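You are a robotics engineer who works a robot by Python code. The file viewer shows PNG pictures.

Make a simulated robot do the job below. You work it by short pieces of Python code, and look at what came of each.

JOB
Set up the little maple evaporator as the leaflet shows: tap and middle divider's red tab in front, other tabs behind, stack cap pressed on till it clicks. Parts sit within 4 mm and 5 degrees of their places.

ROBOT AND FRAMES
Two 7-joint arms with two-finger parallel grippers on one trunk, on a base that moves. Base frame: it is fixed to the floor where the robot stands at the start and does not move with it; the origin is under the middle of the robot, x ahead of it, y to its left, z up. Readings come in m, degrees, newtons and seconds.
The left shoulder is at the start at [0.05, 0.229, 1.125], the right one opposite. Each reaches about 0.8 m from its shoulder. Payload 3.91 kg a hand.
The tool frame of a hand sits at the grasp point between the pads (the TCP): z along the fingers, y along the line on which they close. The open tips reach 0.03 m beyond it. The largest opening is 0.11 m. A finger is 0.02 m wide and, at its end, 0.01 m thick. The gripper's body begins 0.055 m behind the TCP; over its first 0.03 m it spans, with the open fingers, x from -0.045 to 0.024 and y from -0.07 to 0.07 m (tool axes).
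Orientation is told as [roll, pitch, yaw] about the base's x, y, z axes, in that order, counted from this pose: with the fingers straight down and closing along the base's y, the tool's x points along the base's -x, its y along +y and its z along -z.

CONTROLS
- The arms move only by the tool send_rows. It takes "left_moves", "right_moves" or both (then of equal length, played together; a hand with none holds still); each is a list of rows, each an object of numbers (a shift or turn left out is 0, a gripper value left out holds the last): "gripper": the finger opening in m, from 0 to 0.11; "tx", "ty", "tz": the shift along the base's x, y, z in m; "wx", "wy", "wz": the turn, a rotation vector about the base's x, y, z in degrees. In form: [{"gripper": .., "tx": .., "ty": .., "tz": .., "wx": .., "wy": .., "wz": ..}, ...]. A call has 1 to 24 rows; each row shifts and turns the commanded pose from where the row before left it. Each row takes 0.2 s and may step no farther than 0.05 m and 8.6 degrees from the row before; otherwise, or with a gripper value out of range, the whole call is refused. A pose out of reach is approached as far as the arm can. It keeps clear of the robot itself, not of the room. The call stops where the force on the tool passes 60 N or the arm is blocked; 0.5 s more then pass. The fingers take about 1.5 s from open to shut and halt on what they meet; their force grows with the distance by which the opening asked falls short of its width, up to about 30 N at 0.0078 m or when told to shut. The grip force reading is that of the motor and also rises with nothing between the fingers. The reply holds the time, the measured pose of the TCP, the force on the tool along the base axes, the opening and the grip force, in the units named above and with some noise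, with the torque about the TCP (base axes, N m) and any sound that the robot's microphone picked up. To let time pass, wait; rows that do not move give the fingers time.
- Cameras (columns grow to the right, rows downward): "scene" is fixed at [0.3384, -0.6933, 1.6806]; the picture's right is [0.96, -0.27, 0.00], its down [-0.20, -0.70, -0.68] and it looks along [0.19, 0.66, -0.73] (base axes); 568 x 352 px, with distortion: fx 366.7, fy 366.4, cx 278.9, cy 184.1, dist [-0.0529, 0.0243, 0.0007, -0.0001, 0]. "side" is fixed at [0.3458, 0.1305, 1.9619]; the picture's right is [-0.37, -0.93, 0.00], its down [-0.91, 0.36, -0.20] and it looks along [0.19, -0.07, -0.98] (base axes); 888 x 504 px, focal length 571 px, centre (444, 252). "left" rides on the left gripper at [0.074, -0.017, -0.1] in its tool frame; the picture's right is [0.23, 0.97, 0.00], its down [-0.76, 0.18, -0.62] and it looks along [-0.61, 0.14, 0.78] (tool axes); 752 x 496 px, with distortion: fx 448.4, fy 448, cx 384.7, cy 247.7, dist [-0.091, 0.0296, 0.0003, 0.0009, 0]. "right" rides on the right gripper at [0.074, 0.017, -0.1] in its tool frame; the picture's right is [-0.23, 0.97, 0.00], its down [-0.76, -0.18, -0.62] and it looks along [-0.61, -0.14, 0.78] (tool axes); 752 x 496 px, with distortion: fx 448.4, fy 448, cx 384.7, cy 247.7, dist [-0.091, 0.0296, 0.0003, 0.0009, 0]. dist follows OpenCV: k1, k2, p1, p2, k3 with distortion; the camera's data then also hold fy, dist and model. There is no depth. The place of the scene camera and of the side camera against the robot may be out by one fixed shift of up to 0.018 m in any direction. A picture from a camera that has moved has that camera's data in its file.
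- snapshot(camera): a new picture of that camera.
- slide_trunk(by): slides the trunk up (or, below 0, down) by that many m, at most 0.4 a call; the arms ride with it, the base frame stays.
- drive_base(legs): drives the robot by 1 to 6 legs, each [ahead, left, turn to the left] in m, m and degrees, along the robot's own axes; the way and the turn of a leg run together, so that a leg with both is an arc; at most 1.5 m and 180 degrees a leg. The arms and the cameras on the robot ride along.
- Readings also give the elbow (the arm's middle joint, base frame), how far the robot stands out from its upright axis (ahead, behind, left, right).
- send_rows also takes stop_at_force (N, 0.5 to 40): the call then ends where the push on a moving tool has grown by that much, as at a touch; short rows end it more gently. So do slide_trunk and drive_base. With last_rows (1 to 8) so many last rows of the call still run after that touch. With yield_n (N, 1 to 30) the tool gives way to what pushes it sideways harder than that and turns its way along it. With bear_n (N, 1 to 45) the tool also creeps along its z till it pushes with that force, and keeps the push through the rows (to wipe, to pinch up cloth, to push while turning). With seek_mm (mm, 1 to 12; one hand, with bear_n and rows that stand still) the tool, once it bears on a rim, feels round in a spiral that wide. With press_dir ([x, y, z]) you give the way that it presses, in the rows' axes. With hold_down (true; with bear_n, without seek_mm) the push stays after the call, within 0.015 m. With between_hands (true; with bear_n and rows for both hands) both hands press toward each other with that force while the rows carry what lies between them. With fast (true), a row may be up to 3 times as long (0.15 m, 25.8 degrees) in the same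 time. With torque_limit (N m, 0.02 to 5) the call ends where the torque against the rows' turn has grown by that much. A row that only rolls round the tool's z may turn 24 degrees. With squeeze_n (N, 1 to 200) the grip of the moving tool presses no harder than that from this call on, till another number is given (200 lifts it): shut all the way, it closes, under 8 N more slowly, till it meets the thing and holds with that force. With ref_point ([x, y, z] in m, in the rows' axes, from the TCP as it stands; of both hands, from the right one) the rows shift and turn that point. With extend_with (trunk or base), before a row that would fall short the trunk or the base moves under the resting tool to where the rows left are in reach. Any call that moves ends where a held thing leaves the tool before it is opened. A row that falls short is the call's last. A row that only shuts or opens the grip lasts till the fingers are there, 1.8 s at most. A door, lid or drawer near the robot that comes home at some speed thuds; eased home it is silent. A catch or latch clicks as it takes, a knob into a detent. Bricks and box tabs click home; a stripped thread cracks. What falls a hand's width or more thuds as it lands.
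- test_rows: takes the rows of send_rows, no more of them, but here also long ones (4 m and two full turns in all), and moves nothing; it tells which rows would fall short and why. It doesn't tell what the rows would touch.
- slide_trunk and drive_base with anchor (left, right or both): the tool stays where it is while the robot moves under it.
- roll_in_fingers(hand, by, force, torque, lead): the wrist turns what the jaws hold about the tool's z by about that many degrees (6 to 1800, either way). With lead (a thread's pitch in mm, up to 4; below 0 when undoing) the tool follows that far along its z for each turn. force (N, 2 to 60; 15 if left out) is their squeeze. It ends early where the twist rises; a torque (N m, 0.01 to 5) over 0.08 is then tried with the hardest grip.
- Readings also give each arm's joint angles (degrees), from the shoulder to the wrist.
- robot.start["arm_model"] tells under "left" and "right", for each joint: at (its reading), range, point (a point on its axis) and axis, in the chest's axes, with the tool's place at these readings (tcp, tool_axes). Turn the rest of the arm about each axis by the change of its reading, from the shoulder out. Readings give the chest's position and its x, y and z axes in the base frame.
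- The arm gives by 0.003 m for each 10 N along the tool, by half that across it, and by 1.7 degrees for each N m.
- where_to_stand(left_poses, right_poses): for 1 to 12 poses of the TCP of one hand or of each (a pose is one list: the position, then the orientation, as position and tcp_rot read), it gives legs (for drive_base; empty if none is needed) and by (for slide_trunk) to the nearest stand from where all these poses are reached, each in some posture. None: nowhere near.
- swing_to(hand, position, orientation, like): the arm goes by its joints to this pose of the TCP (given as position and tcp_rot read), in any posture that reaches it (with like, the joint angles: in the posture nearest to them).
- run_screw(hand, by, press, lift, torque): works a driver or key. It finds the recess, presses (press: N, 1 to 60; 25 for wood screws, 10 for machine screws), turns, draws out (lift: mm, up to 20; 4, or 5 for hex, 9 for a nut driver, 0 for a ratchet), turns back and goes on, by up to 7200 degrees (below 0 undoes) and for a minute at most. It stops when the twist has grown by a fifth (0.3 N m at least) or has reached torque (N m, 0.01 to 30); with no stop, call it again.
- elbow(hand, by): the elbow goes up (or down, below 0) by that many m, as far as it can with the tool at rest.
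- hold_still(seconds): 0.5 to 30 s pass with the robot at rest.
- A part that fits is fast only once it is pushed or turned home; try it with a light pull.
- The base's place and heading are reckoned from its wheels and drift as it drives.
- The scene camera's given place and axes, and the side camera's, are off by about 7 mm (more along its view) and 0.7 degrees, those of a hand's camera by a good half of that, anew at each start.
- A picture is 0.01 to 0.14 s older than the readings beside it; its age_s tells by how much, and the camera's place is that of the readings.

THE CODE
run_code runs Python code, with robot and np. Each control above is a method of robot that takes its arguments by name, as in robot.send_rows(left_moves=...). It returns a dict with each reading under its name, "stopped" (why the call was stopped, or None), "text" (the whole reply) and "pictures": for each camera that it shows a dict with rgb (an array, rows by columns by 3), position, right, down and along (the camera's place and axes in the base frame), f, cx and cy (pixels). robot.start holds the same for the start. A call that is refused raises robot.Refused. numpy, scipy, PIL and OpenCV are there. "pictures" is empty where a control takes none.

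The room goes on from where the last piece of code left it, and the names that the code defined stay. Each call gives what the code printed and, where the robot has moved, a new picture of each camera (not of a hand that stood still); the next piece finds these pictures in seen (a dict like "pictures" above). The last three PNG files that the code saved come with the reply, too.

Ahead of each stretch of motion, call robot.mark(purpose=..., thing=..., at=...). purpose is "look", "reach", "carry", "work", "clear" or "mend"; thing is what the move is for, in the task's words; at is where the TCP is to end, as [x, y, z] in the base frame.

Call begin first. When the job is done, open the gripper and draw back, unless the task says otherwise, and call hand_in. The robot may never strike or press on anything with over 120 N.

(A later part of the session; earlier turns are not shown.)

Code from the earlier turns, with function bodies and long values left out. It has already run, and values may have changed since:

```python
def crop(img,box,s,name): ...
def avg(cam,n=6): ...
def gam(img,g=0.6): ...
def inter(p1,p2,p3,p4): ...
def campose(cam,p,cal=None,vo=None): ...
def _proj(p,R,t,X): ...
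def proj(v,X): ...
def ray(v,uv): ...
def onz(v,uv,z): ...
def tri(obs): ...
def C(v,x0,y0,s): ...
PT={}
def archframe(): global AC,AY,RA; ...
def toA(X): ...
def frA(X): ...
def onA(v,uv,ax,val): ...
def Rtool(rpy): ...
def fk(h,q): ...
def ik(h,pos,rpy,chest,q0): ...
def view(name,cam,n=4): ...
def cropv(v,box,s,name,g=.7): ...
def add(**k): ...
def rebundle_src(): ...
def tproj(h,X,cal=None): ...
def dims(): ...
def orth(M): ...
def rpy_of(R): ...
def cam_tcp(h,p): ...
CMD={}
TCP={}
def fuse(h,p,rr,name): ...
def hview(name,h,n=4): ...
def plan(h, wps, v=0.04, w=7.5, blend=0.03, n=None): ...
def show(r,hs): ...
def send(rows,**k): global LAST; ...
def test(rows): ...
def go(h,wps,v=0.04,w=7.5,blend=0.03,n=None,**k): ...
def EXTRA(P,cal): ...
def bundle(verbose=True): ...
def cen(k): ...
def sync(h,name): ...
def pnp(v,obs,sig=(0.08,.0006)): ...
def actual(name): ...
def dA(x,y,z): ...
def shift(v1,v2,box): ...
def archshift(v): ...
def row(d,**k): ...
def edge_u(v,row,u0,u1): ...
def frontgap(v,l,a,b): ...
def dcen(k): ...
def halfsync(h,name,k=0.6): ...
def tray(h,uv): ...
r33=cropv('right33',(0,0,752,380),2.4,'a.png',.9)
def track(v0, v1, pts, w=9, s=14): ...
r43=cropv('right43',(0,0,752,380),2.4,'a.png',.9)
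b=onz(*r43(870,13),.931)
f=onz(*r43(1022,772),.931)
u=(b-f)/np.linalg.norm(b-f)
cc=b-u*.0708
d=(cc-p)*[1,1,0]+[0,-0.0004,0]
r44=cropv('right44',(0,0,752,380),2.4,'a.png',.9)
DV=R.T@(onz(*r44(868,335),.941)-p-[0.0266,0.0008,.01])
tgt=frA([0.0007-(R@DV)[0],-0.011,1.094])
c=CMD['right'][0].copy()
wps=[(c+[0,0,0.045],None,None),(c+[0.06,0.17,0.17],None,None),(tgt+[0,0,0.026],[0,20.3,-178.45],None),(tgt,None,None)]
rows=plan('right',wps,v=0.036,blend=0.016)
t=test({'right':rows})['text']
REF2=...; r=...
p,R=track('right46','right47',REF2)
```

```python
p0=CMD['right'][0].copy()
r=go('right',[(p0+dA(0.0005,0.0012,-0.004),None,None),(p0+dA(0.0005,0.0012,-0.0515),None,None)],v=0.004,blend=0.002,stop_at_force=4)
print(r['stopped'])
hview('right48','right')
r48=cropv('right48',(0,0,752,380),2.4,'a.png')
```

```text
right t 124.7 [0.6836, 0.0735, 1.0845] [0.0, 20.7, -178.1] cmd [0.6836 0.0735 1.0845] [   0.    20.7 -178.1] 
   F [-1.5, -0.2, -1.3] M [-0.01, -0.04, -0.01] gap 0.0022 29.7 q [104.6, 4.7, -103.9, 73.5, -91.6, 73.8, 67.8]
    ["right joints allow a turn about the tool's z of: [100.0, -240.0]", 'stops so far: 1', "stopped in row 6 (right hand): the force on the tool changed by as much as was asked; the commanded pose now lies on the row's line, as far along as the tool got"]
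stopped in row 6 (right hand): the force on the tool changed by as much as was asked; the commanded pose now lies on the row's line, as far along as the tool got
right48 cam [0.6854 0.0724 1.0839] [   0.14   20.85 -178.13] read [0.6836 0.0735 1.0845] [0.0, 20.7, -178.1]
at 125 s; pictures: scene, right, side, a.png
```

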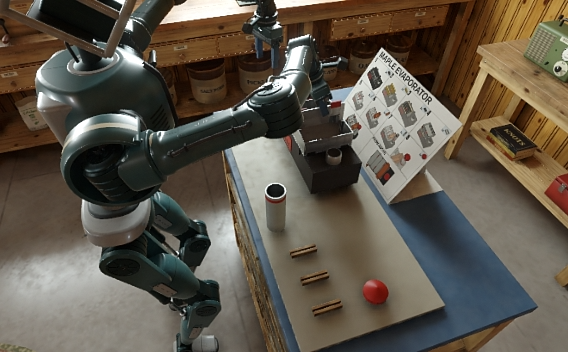

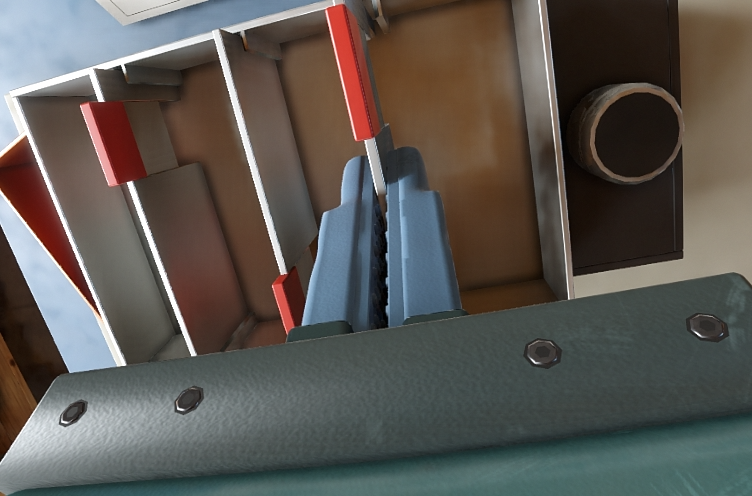

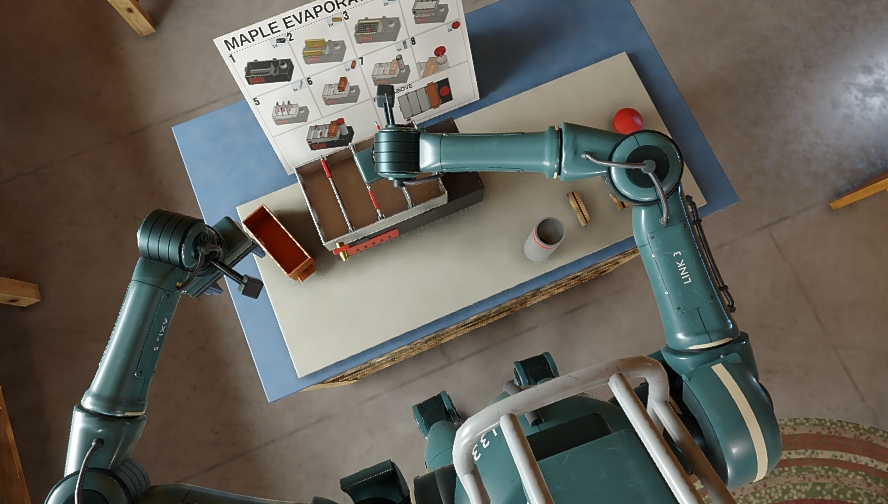

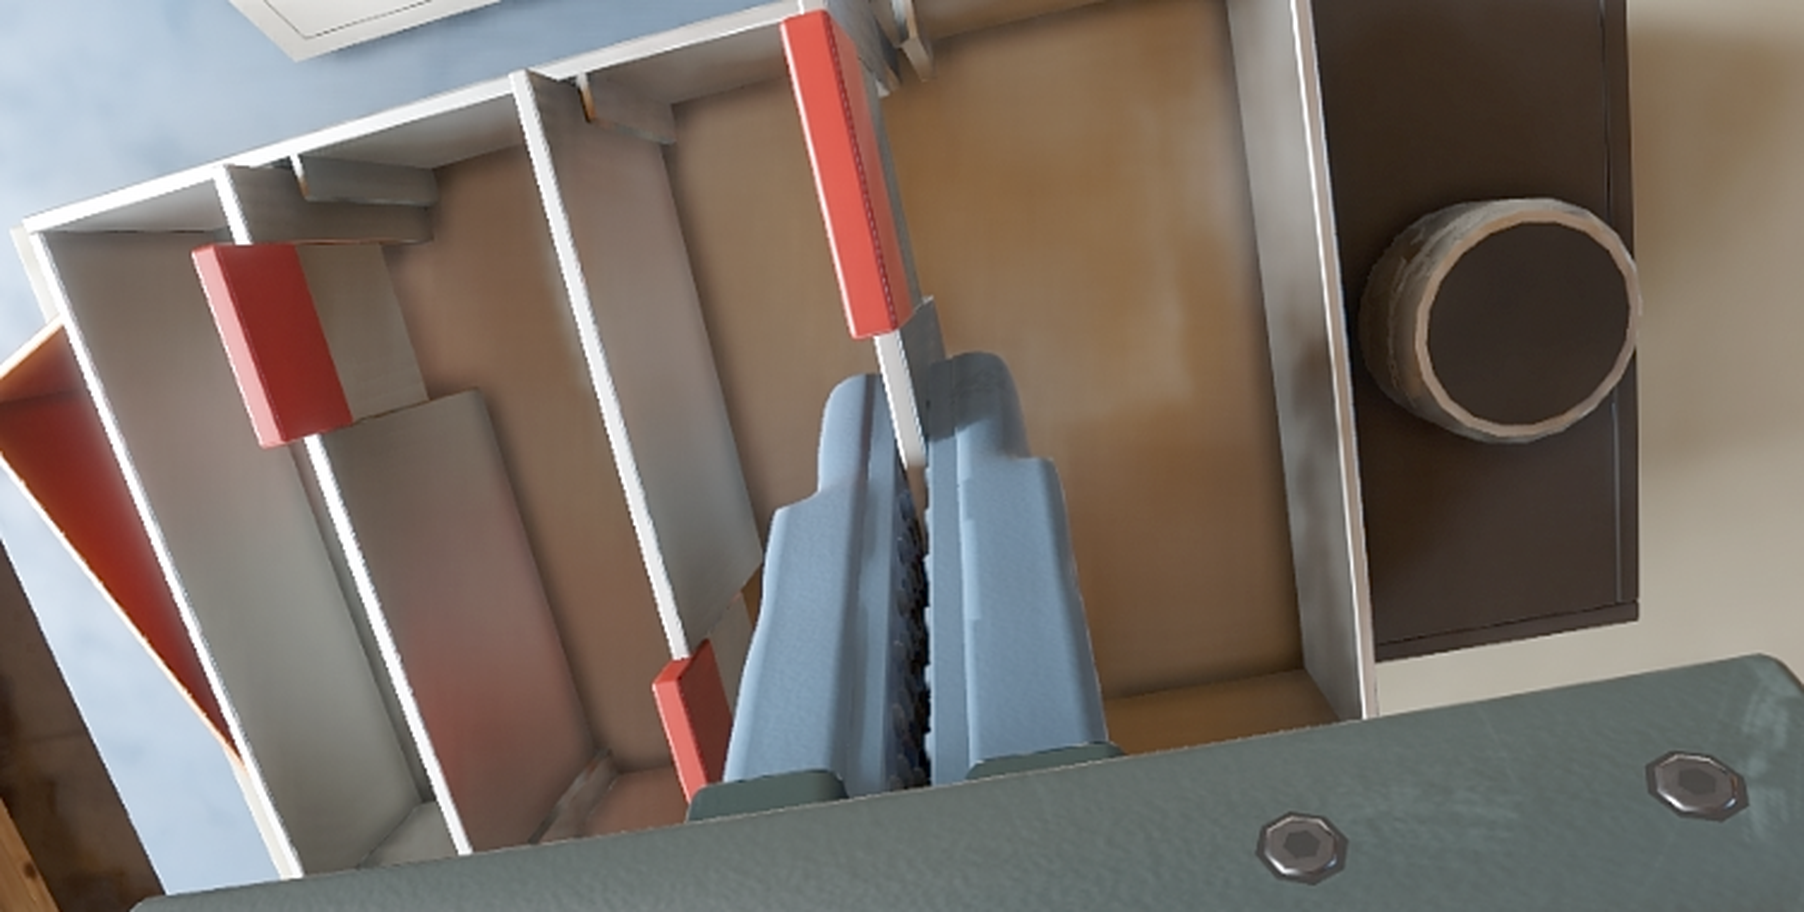

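```python
print(r['text'])
p,R=track('right46','right48',REF2)
print(toA(p+R@np.array([DV[0],0,DV[2]])))
c=cropv('right48',(300,0,440,100),10,'a.png')
c=cropv('right47',(300,0,440,100),10,'b.png')
```

```text
clock: 124.7
left_position: [0.5999, 0.3612, 1.11]
left_tcp_rot: [0.3, -0.2, 21.4]
left_wrist_force: [-0.3, -0.3, 0.1]
left_moment: [0.0, 0.01, -0.02]
left_finger_gap: 0.0739
left_finger_force: 0.2
left_joint angles: [112.2, 57.6, -105.9, 95.7, -78.3, 91.9, -121.9]
left_elbow: [0.3495, 0.5243, 1.2861]
right_position: [0.6836, 0.0735, 1.0845]
right_tcp_rot: [0.0, 20.7, -178.1]
right_wrist_force: [-1.5, -0.2, -1.3]
right_moment: [-0.01, -0.04, -0.01]
right_finger_gap: 0.0022
right_finger_force: 29.7
right_joint angles: [104.6, 4.7, -103.9, 73.5, -91.6, 73.8, 67.8]
right_elbow: [0.4758, -0.1914, 1.2919]
right joints allow a turn about the tool's z of: [100.0, -240.0]
trunk travel left (down, up): [-0.443, 0.06]
robot x, y, heading: [0.1278, 0.0461, -0.3]
stands out: [0.612, 0.295, 0.548, 0.301]
chest position: [0.1261, 0.0442, 1.2223]
chest axes: [[1.0, -0.0032, 0.0002], [0.0032, 1.0, 0.0], [-0.0002, 0.0, 1.0]]
stops so far: 1
stopped in row 6 (right hand): the force on the tool changed by as much as was asked; the commanded pose now lies on the row's line, as far along as the tool got
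  track [6.5 1. ] 0.97
  track [4. 0.] 0.96
pnp [ 0.06 -0.02 -0.03] [0.6 1.9 0.8] [-0.2 -0.1 -0.2  0.1]
tcp A [ 0.     -0.0096  1.085 ] [   0.01   20.79 -178.17]
[ 0.0001 -0.0096  1.0795]
at 125 s; pictures: a.png, b.png
```

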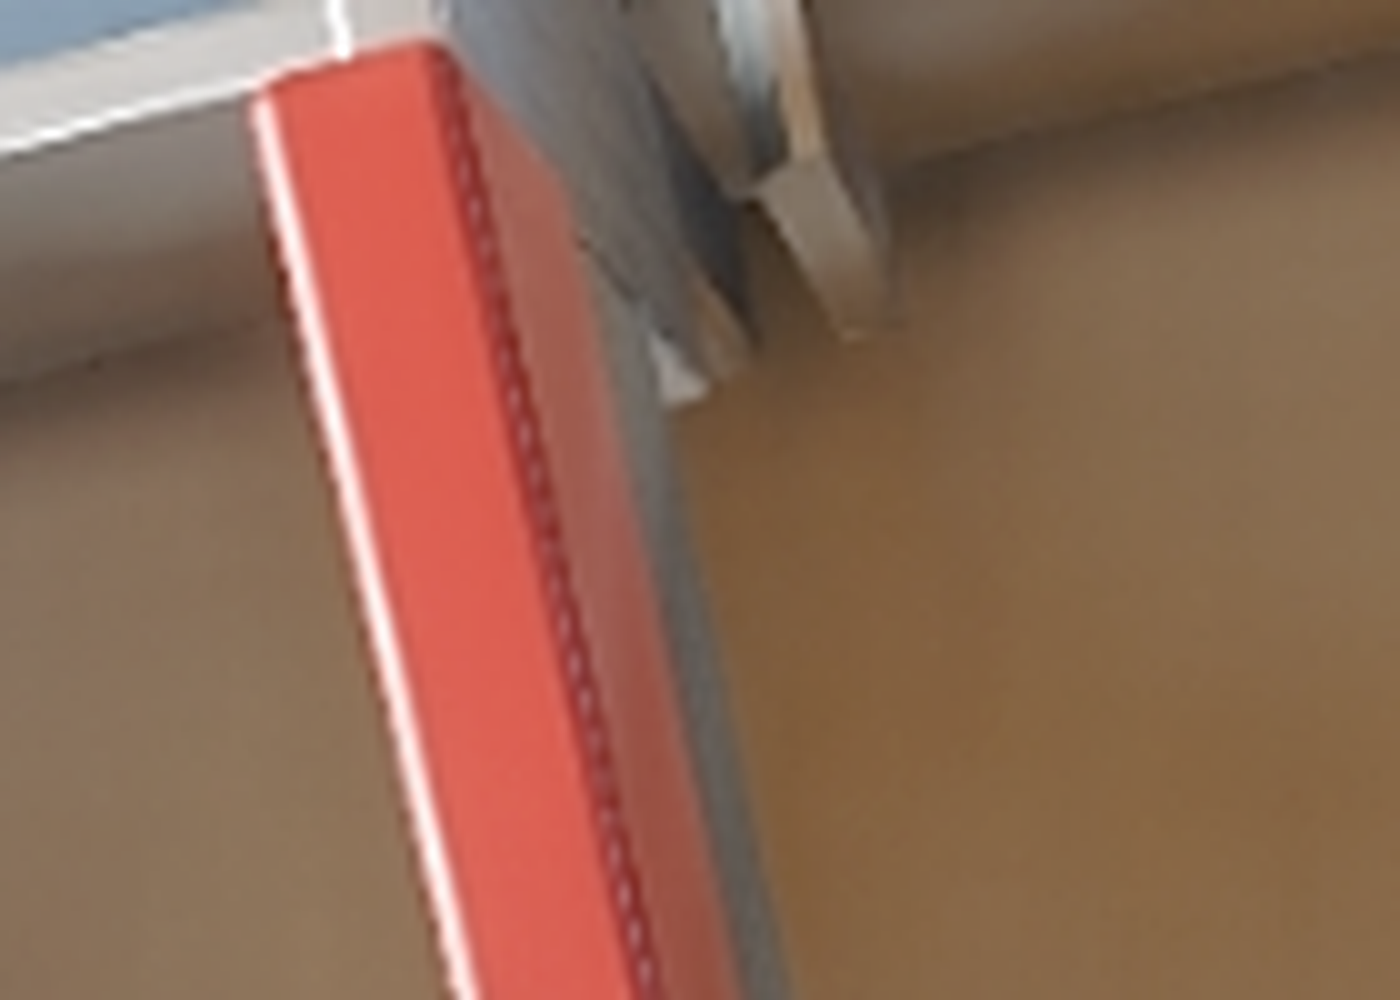

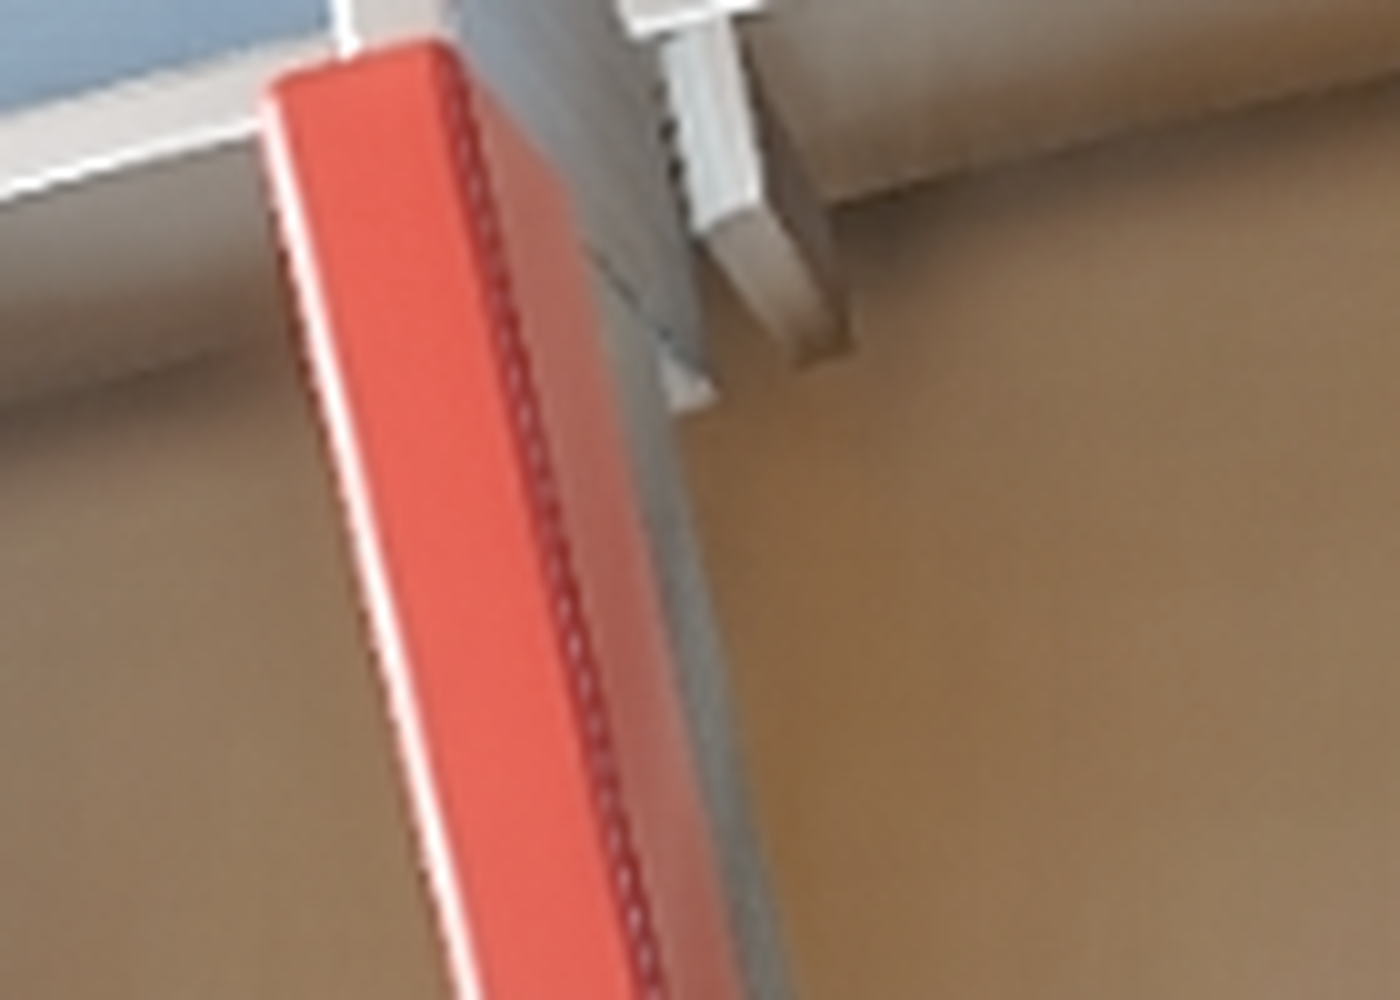

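```python
r=robot.hold_still(seconds=0.5);LAST=r
print(r['right_position'],r['right_tcp_rot'],r['right_wrist_force'],r['right_moment'])
print([l for l in r['text'].split('\n') if 'mean' in l])
hview('right49','right')
p,R=track('right46','right49',REF2)
print(toA(p+R@np.array([DV[0],0,DV[2]])))
view('side49','side');view('scene49','scene')
s49=cropv('side49',(350,150,470,240),12,'a.png')
c49=cropv('scene49',(275,90,365,170),12,'b.png')
r49=cropv('right49',(0,0,752,380),2.4,'c.png')
```

```text
[0.6838, 0.0731, 1.0841] [0.0, 20.6, -178.1] [0.3, 0.7, -0.2] [0.0, 0.02, -0.02]
['left_mean force: [-0.25, 0.43, -0.2]', 'right_mean force: [0.27, 0.03, -0.44]']
right49 cam [0.6856 0.0721 1.0834] [   0.16   20.76 -178.16] read [0.6838 0.0731 1.0841] [0.0, 20.6, -178.1]
  track [ 3.25 -1.  ] 0.92
pnp [ 0.04  0.01 -0.02] [-0.3  1.4 -0.2] [-0.3  0.1]
tcp A [-0.0008 -0.0104  1.0836] [   0.04   20.67 -178.16]
[-0.0008 -0.0104  1.0782]
at 125 s; pictures: scene, side, a.png, b.png, c.png
```

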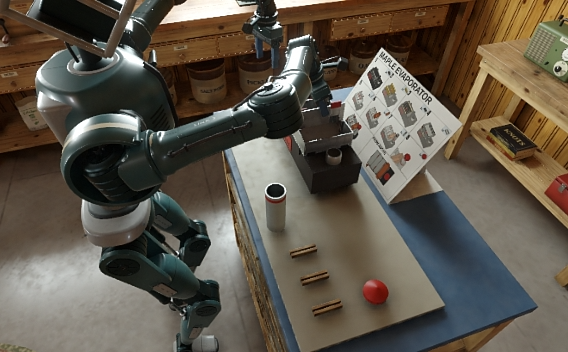

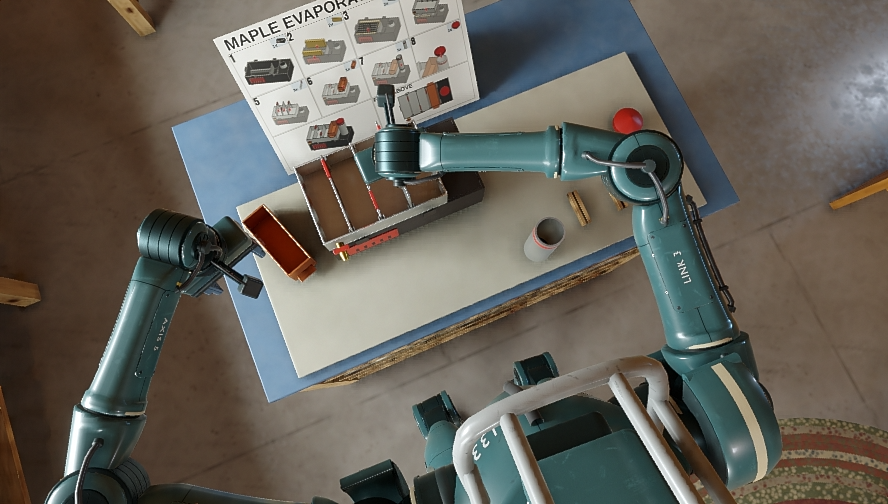

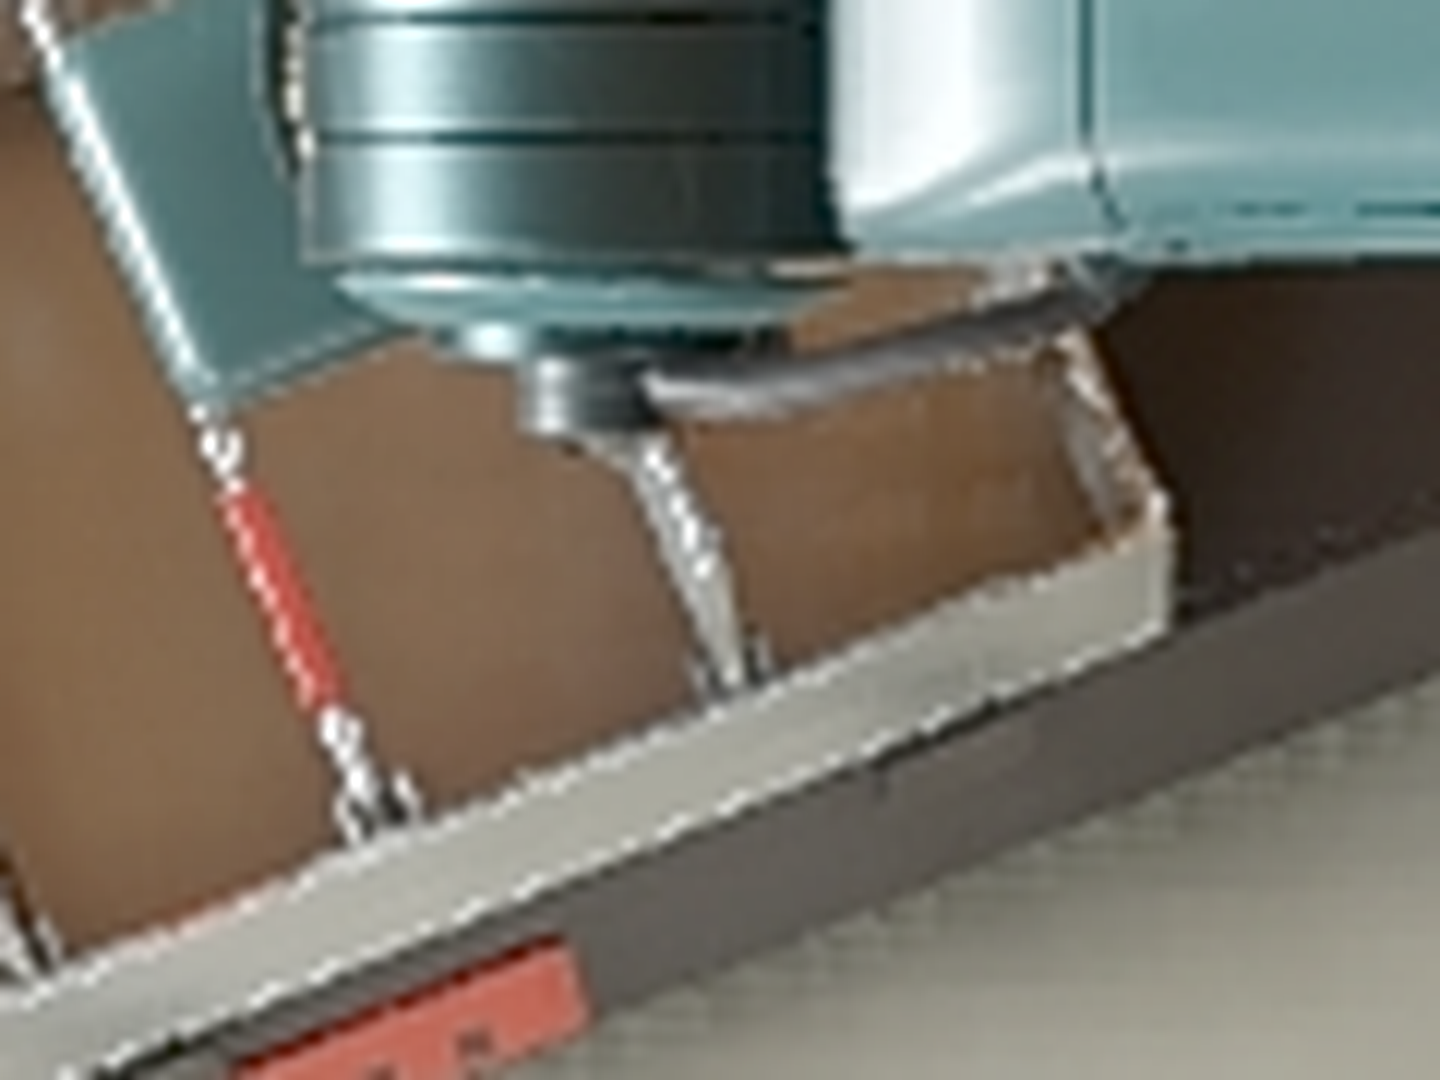

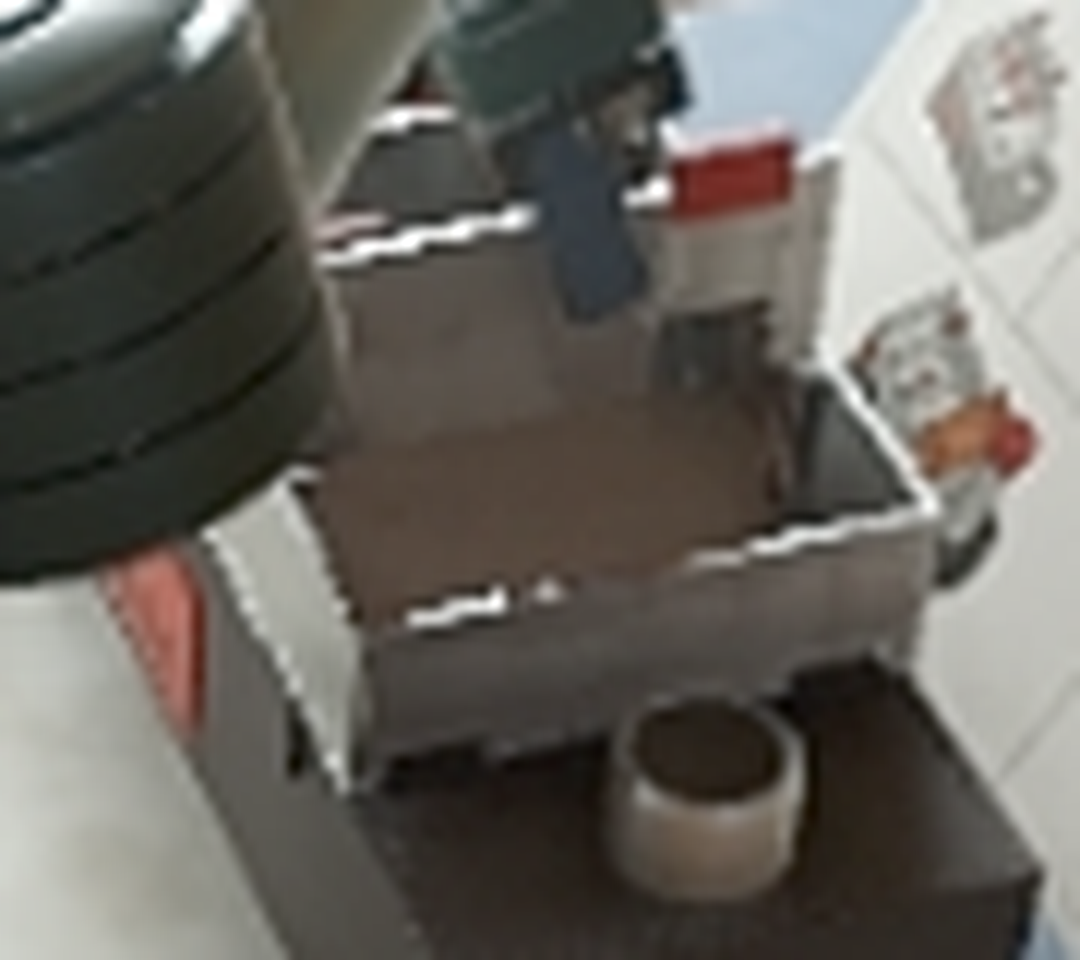

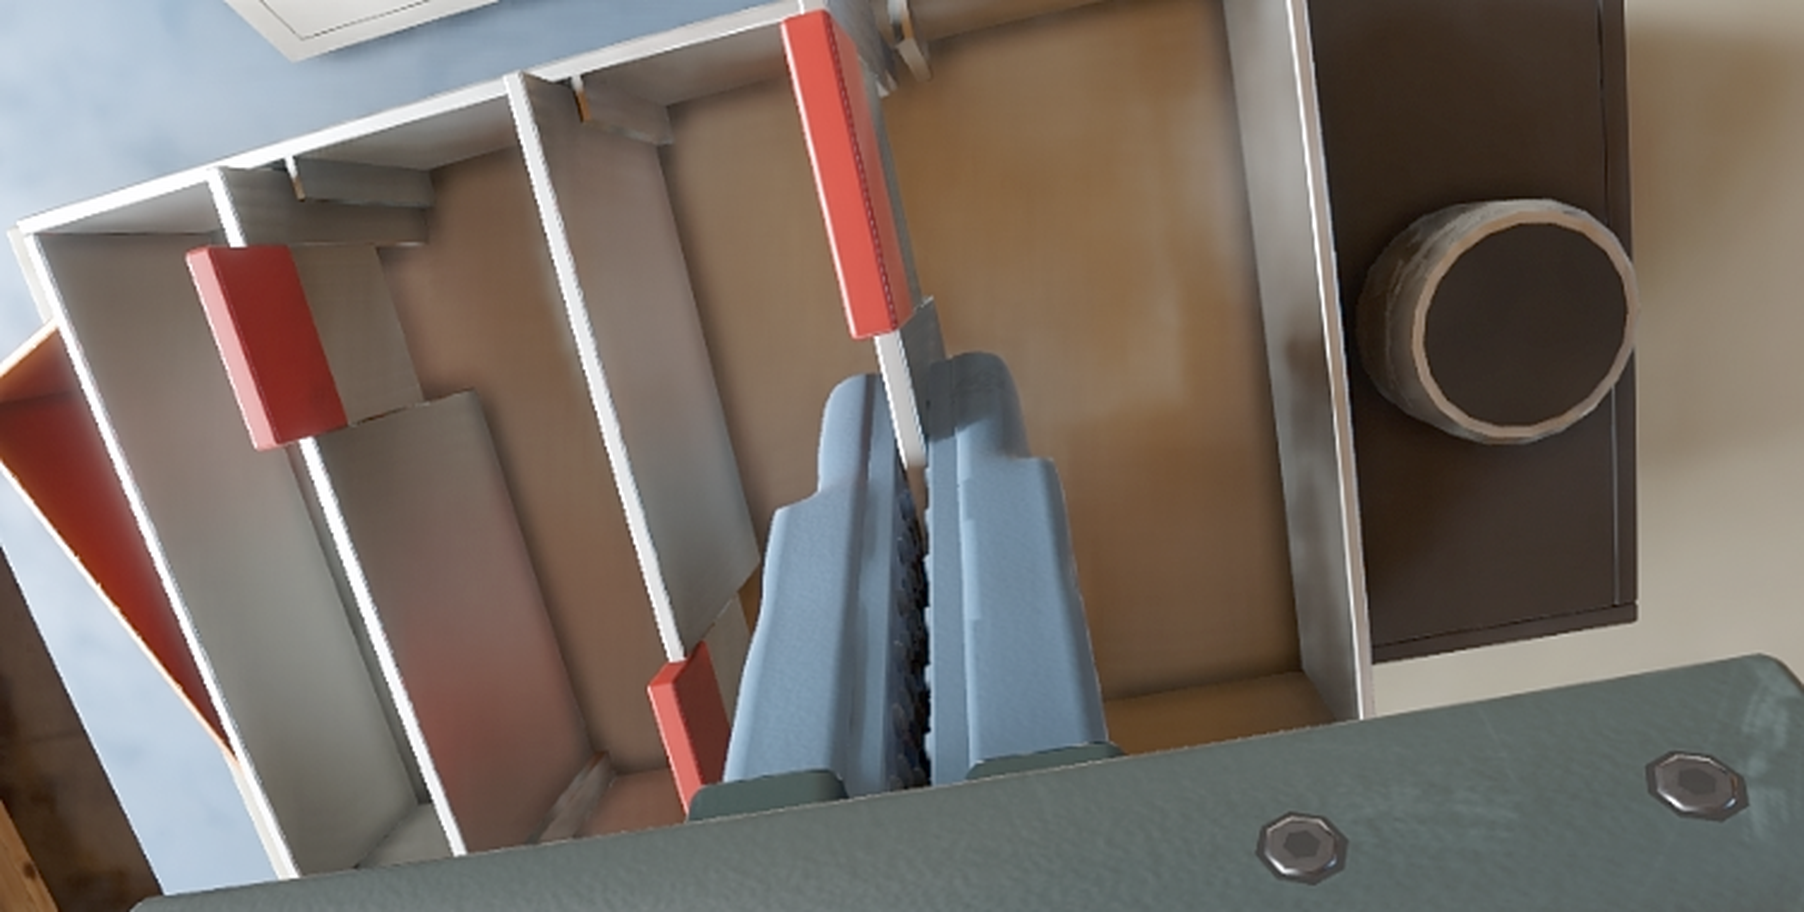

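```python
p0=CMD['right'][0].copy()
r=go('right',[(p0+dA(0.0003,0,-0.0435),None,None)],v=0.005,stop_at_force=5)
print(r['stopped'])
hview('right50','right')
r50=cropv('right50',(0,0,752,380),2.4,'a.png')
```

```text
right t 127.8 [0.6853, 0.0738, 1.0418] [0.1, 20.6, -178.2] cmd [0.6839 0.0735 1.041 ] [   0.    20.7 -178.1] 
   F [0.3, -0.2, -0.5] M [-0.05, 0.04, -0.04] gap 0.0022 30.0 q [100.8, 4.4, -106.4, 73.9, -94.9, 70.3, 69.9]
    ["right joints allow a turn about the tool's z of: [100.0, -240.0]", 'stops so far: 1']
None
right50 cam [0.6864 0.0727 1.0425] [   0.09   20.71 -178.21] read [0.6853 0.0738 1.0418] [0.1, 20.6, -178.2]
at 128 s; pictures: scene, right, side, a.png
```

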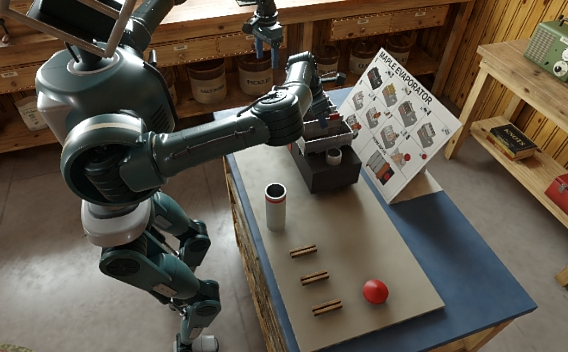

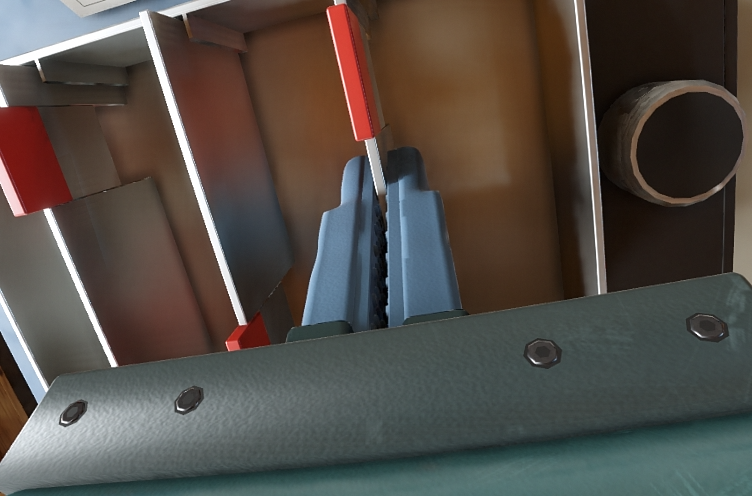

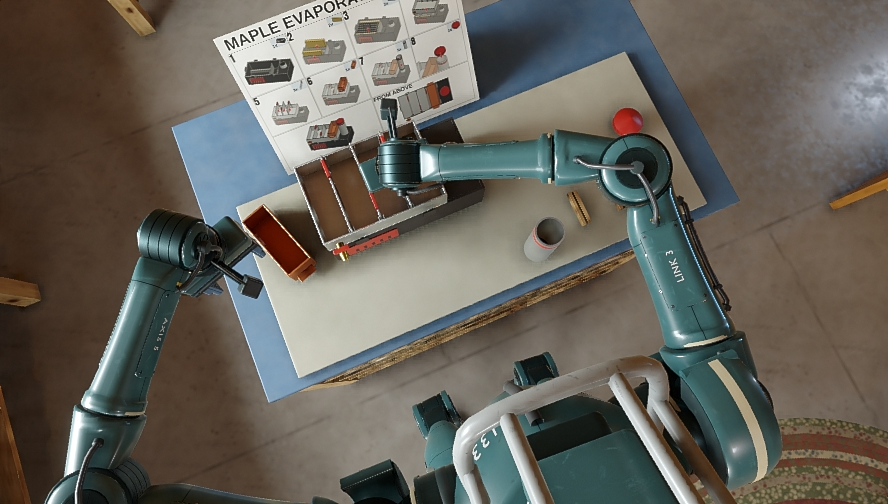

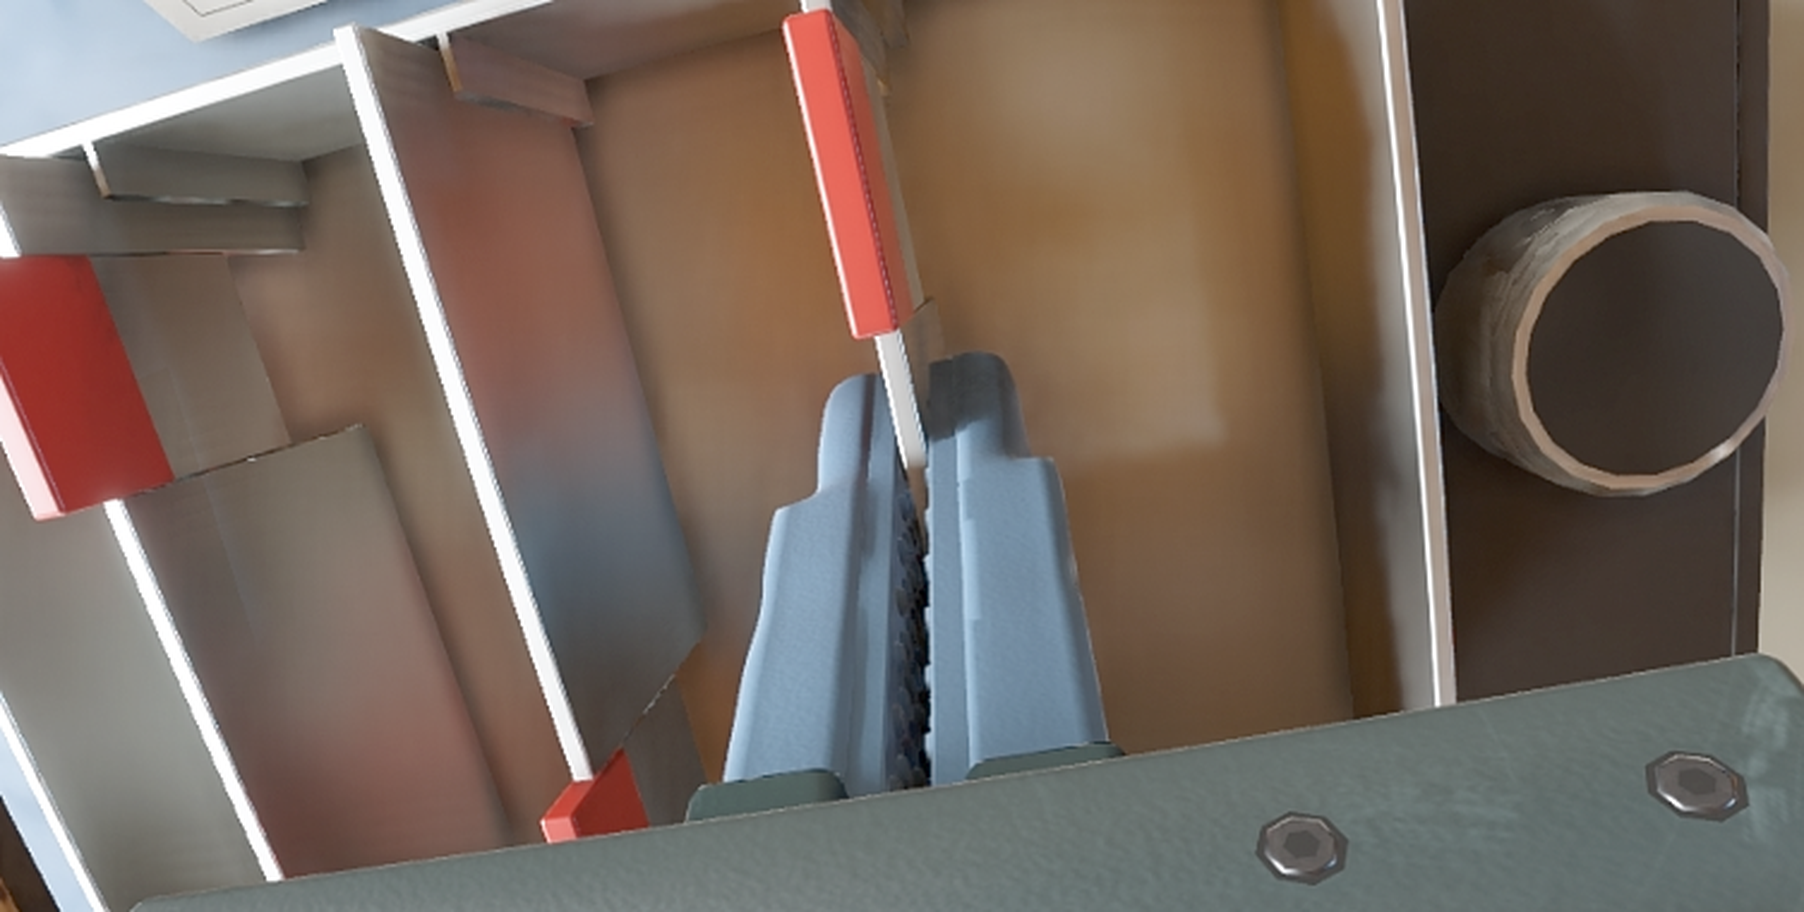

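```python
robot.mark(purpose="clear",thing="right divider",at=[0.684,0.0735,1.115])
send({'right':[{'tz':-0.001},{'gripper':0.018}]})
go('right',[(CMD['right'][0]+[0,0,0.075],None,None)],v=0.025)
hview('right51','right')
p,R=track('right46','right51',REF2)
r51=cropv('right51',(0,0,752,380),2.4,'a.png')
view('side51','side');view('scene51','scene')
hview('left51','left')
l51=cropv('left51',(0,0,752,496),2,'b.png')
s51=cropv('side51',(220,180,340,300),9,'c.png')
```

```text
right t 128.7 [0.6847, 0.0735, 1.0396] [0.1, 20.6, -178.2] cmd [0.6839 0.0735 1.04  ] [   0.    20.7 -178.1] 
   F [-0.3, -0.3, 1.4] M [0.0, 0.02, 0.01] gap 0.0183 0.0 q [100.6, 4.4, -106.5, 74.0, -95.0, 70.2, 70.0]
    ["right joints allow a turn about the tool's z of: [100.0, -240.0]", 'stops so far: 1']
right t 130.2 [0.6859, 0.0734, 1.1178] [0.0, 20.7, -178.2] cmd [0.6839 0.0735 1.115 ] [   0.    20.7 -178.1] 
   F [-0.4, 0.9, 0.1] M [0.01, -0.03, 0.01] gap 0.0183 0.1 q [106.9, 4.7, -101.5, 72.1, -89.7, 77.0, 65.8]
    ["right joints allow a turn about the tool's z of: [100.0, -230.0]", 'stops so far: 1']
right51 cam [0.6858 0.073  1.1173] [   0.05   20.69 -178.23] read [0.6859 0.0734 1.1178] [0.0, 20.7, -178.2]
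  track [0.25 1.75] 0.99
  track [0.75 0.5 ] 0.99
  track [7.5  1.25] 0.86
pnp [ 0.06  0.01 -0.12] [ 0.7  2.5 -3. ] [ 0.7 -0.8 -0.1  0.3 -1.3  0.5]
tcp A [ 0.0014 -0.0087  1.1145] [  -0.04   20.68 -178.36]
left51 cam [0.6004 0.3613 1.1101] [ 0.26 -0.05 21.39] read [0.6    0.3612 1.11  ] [0.3, -0.2, 21.4]
at 130 s; pictures: scene, right, side, a.png, b.png, c.png
```

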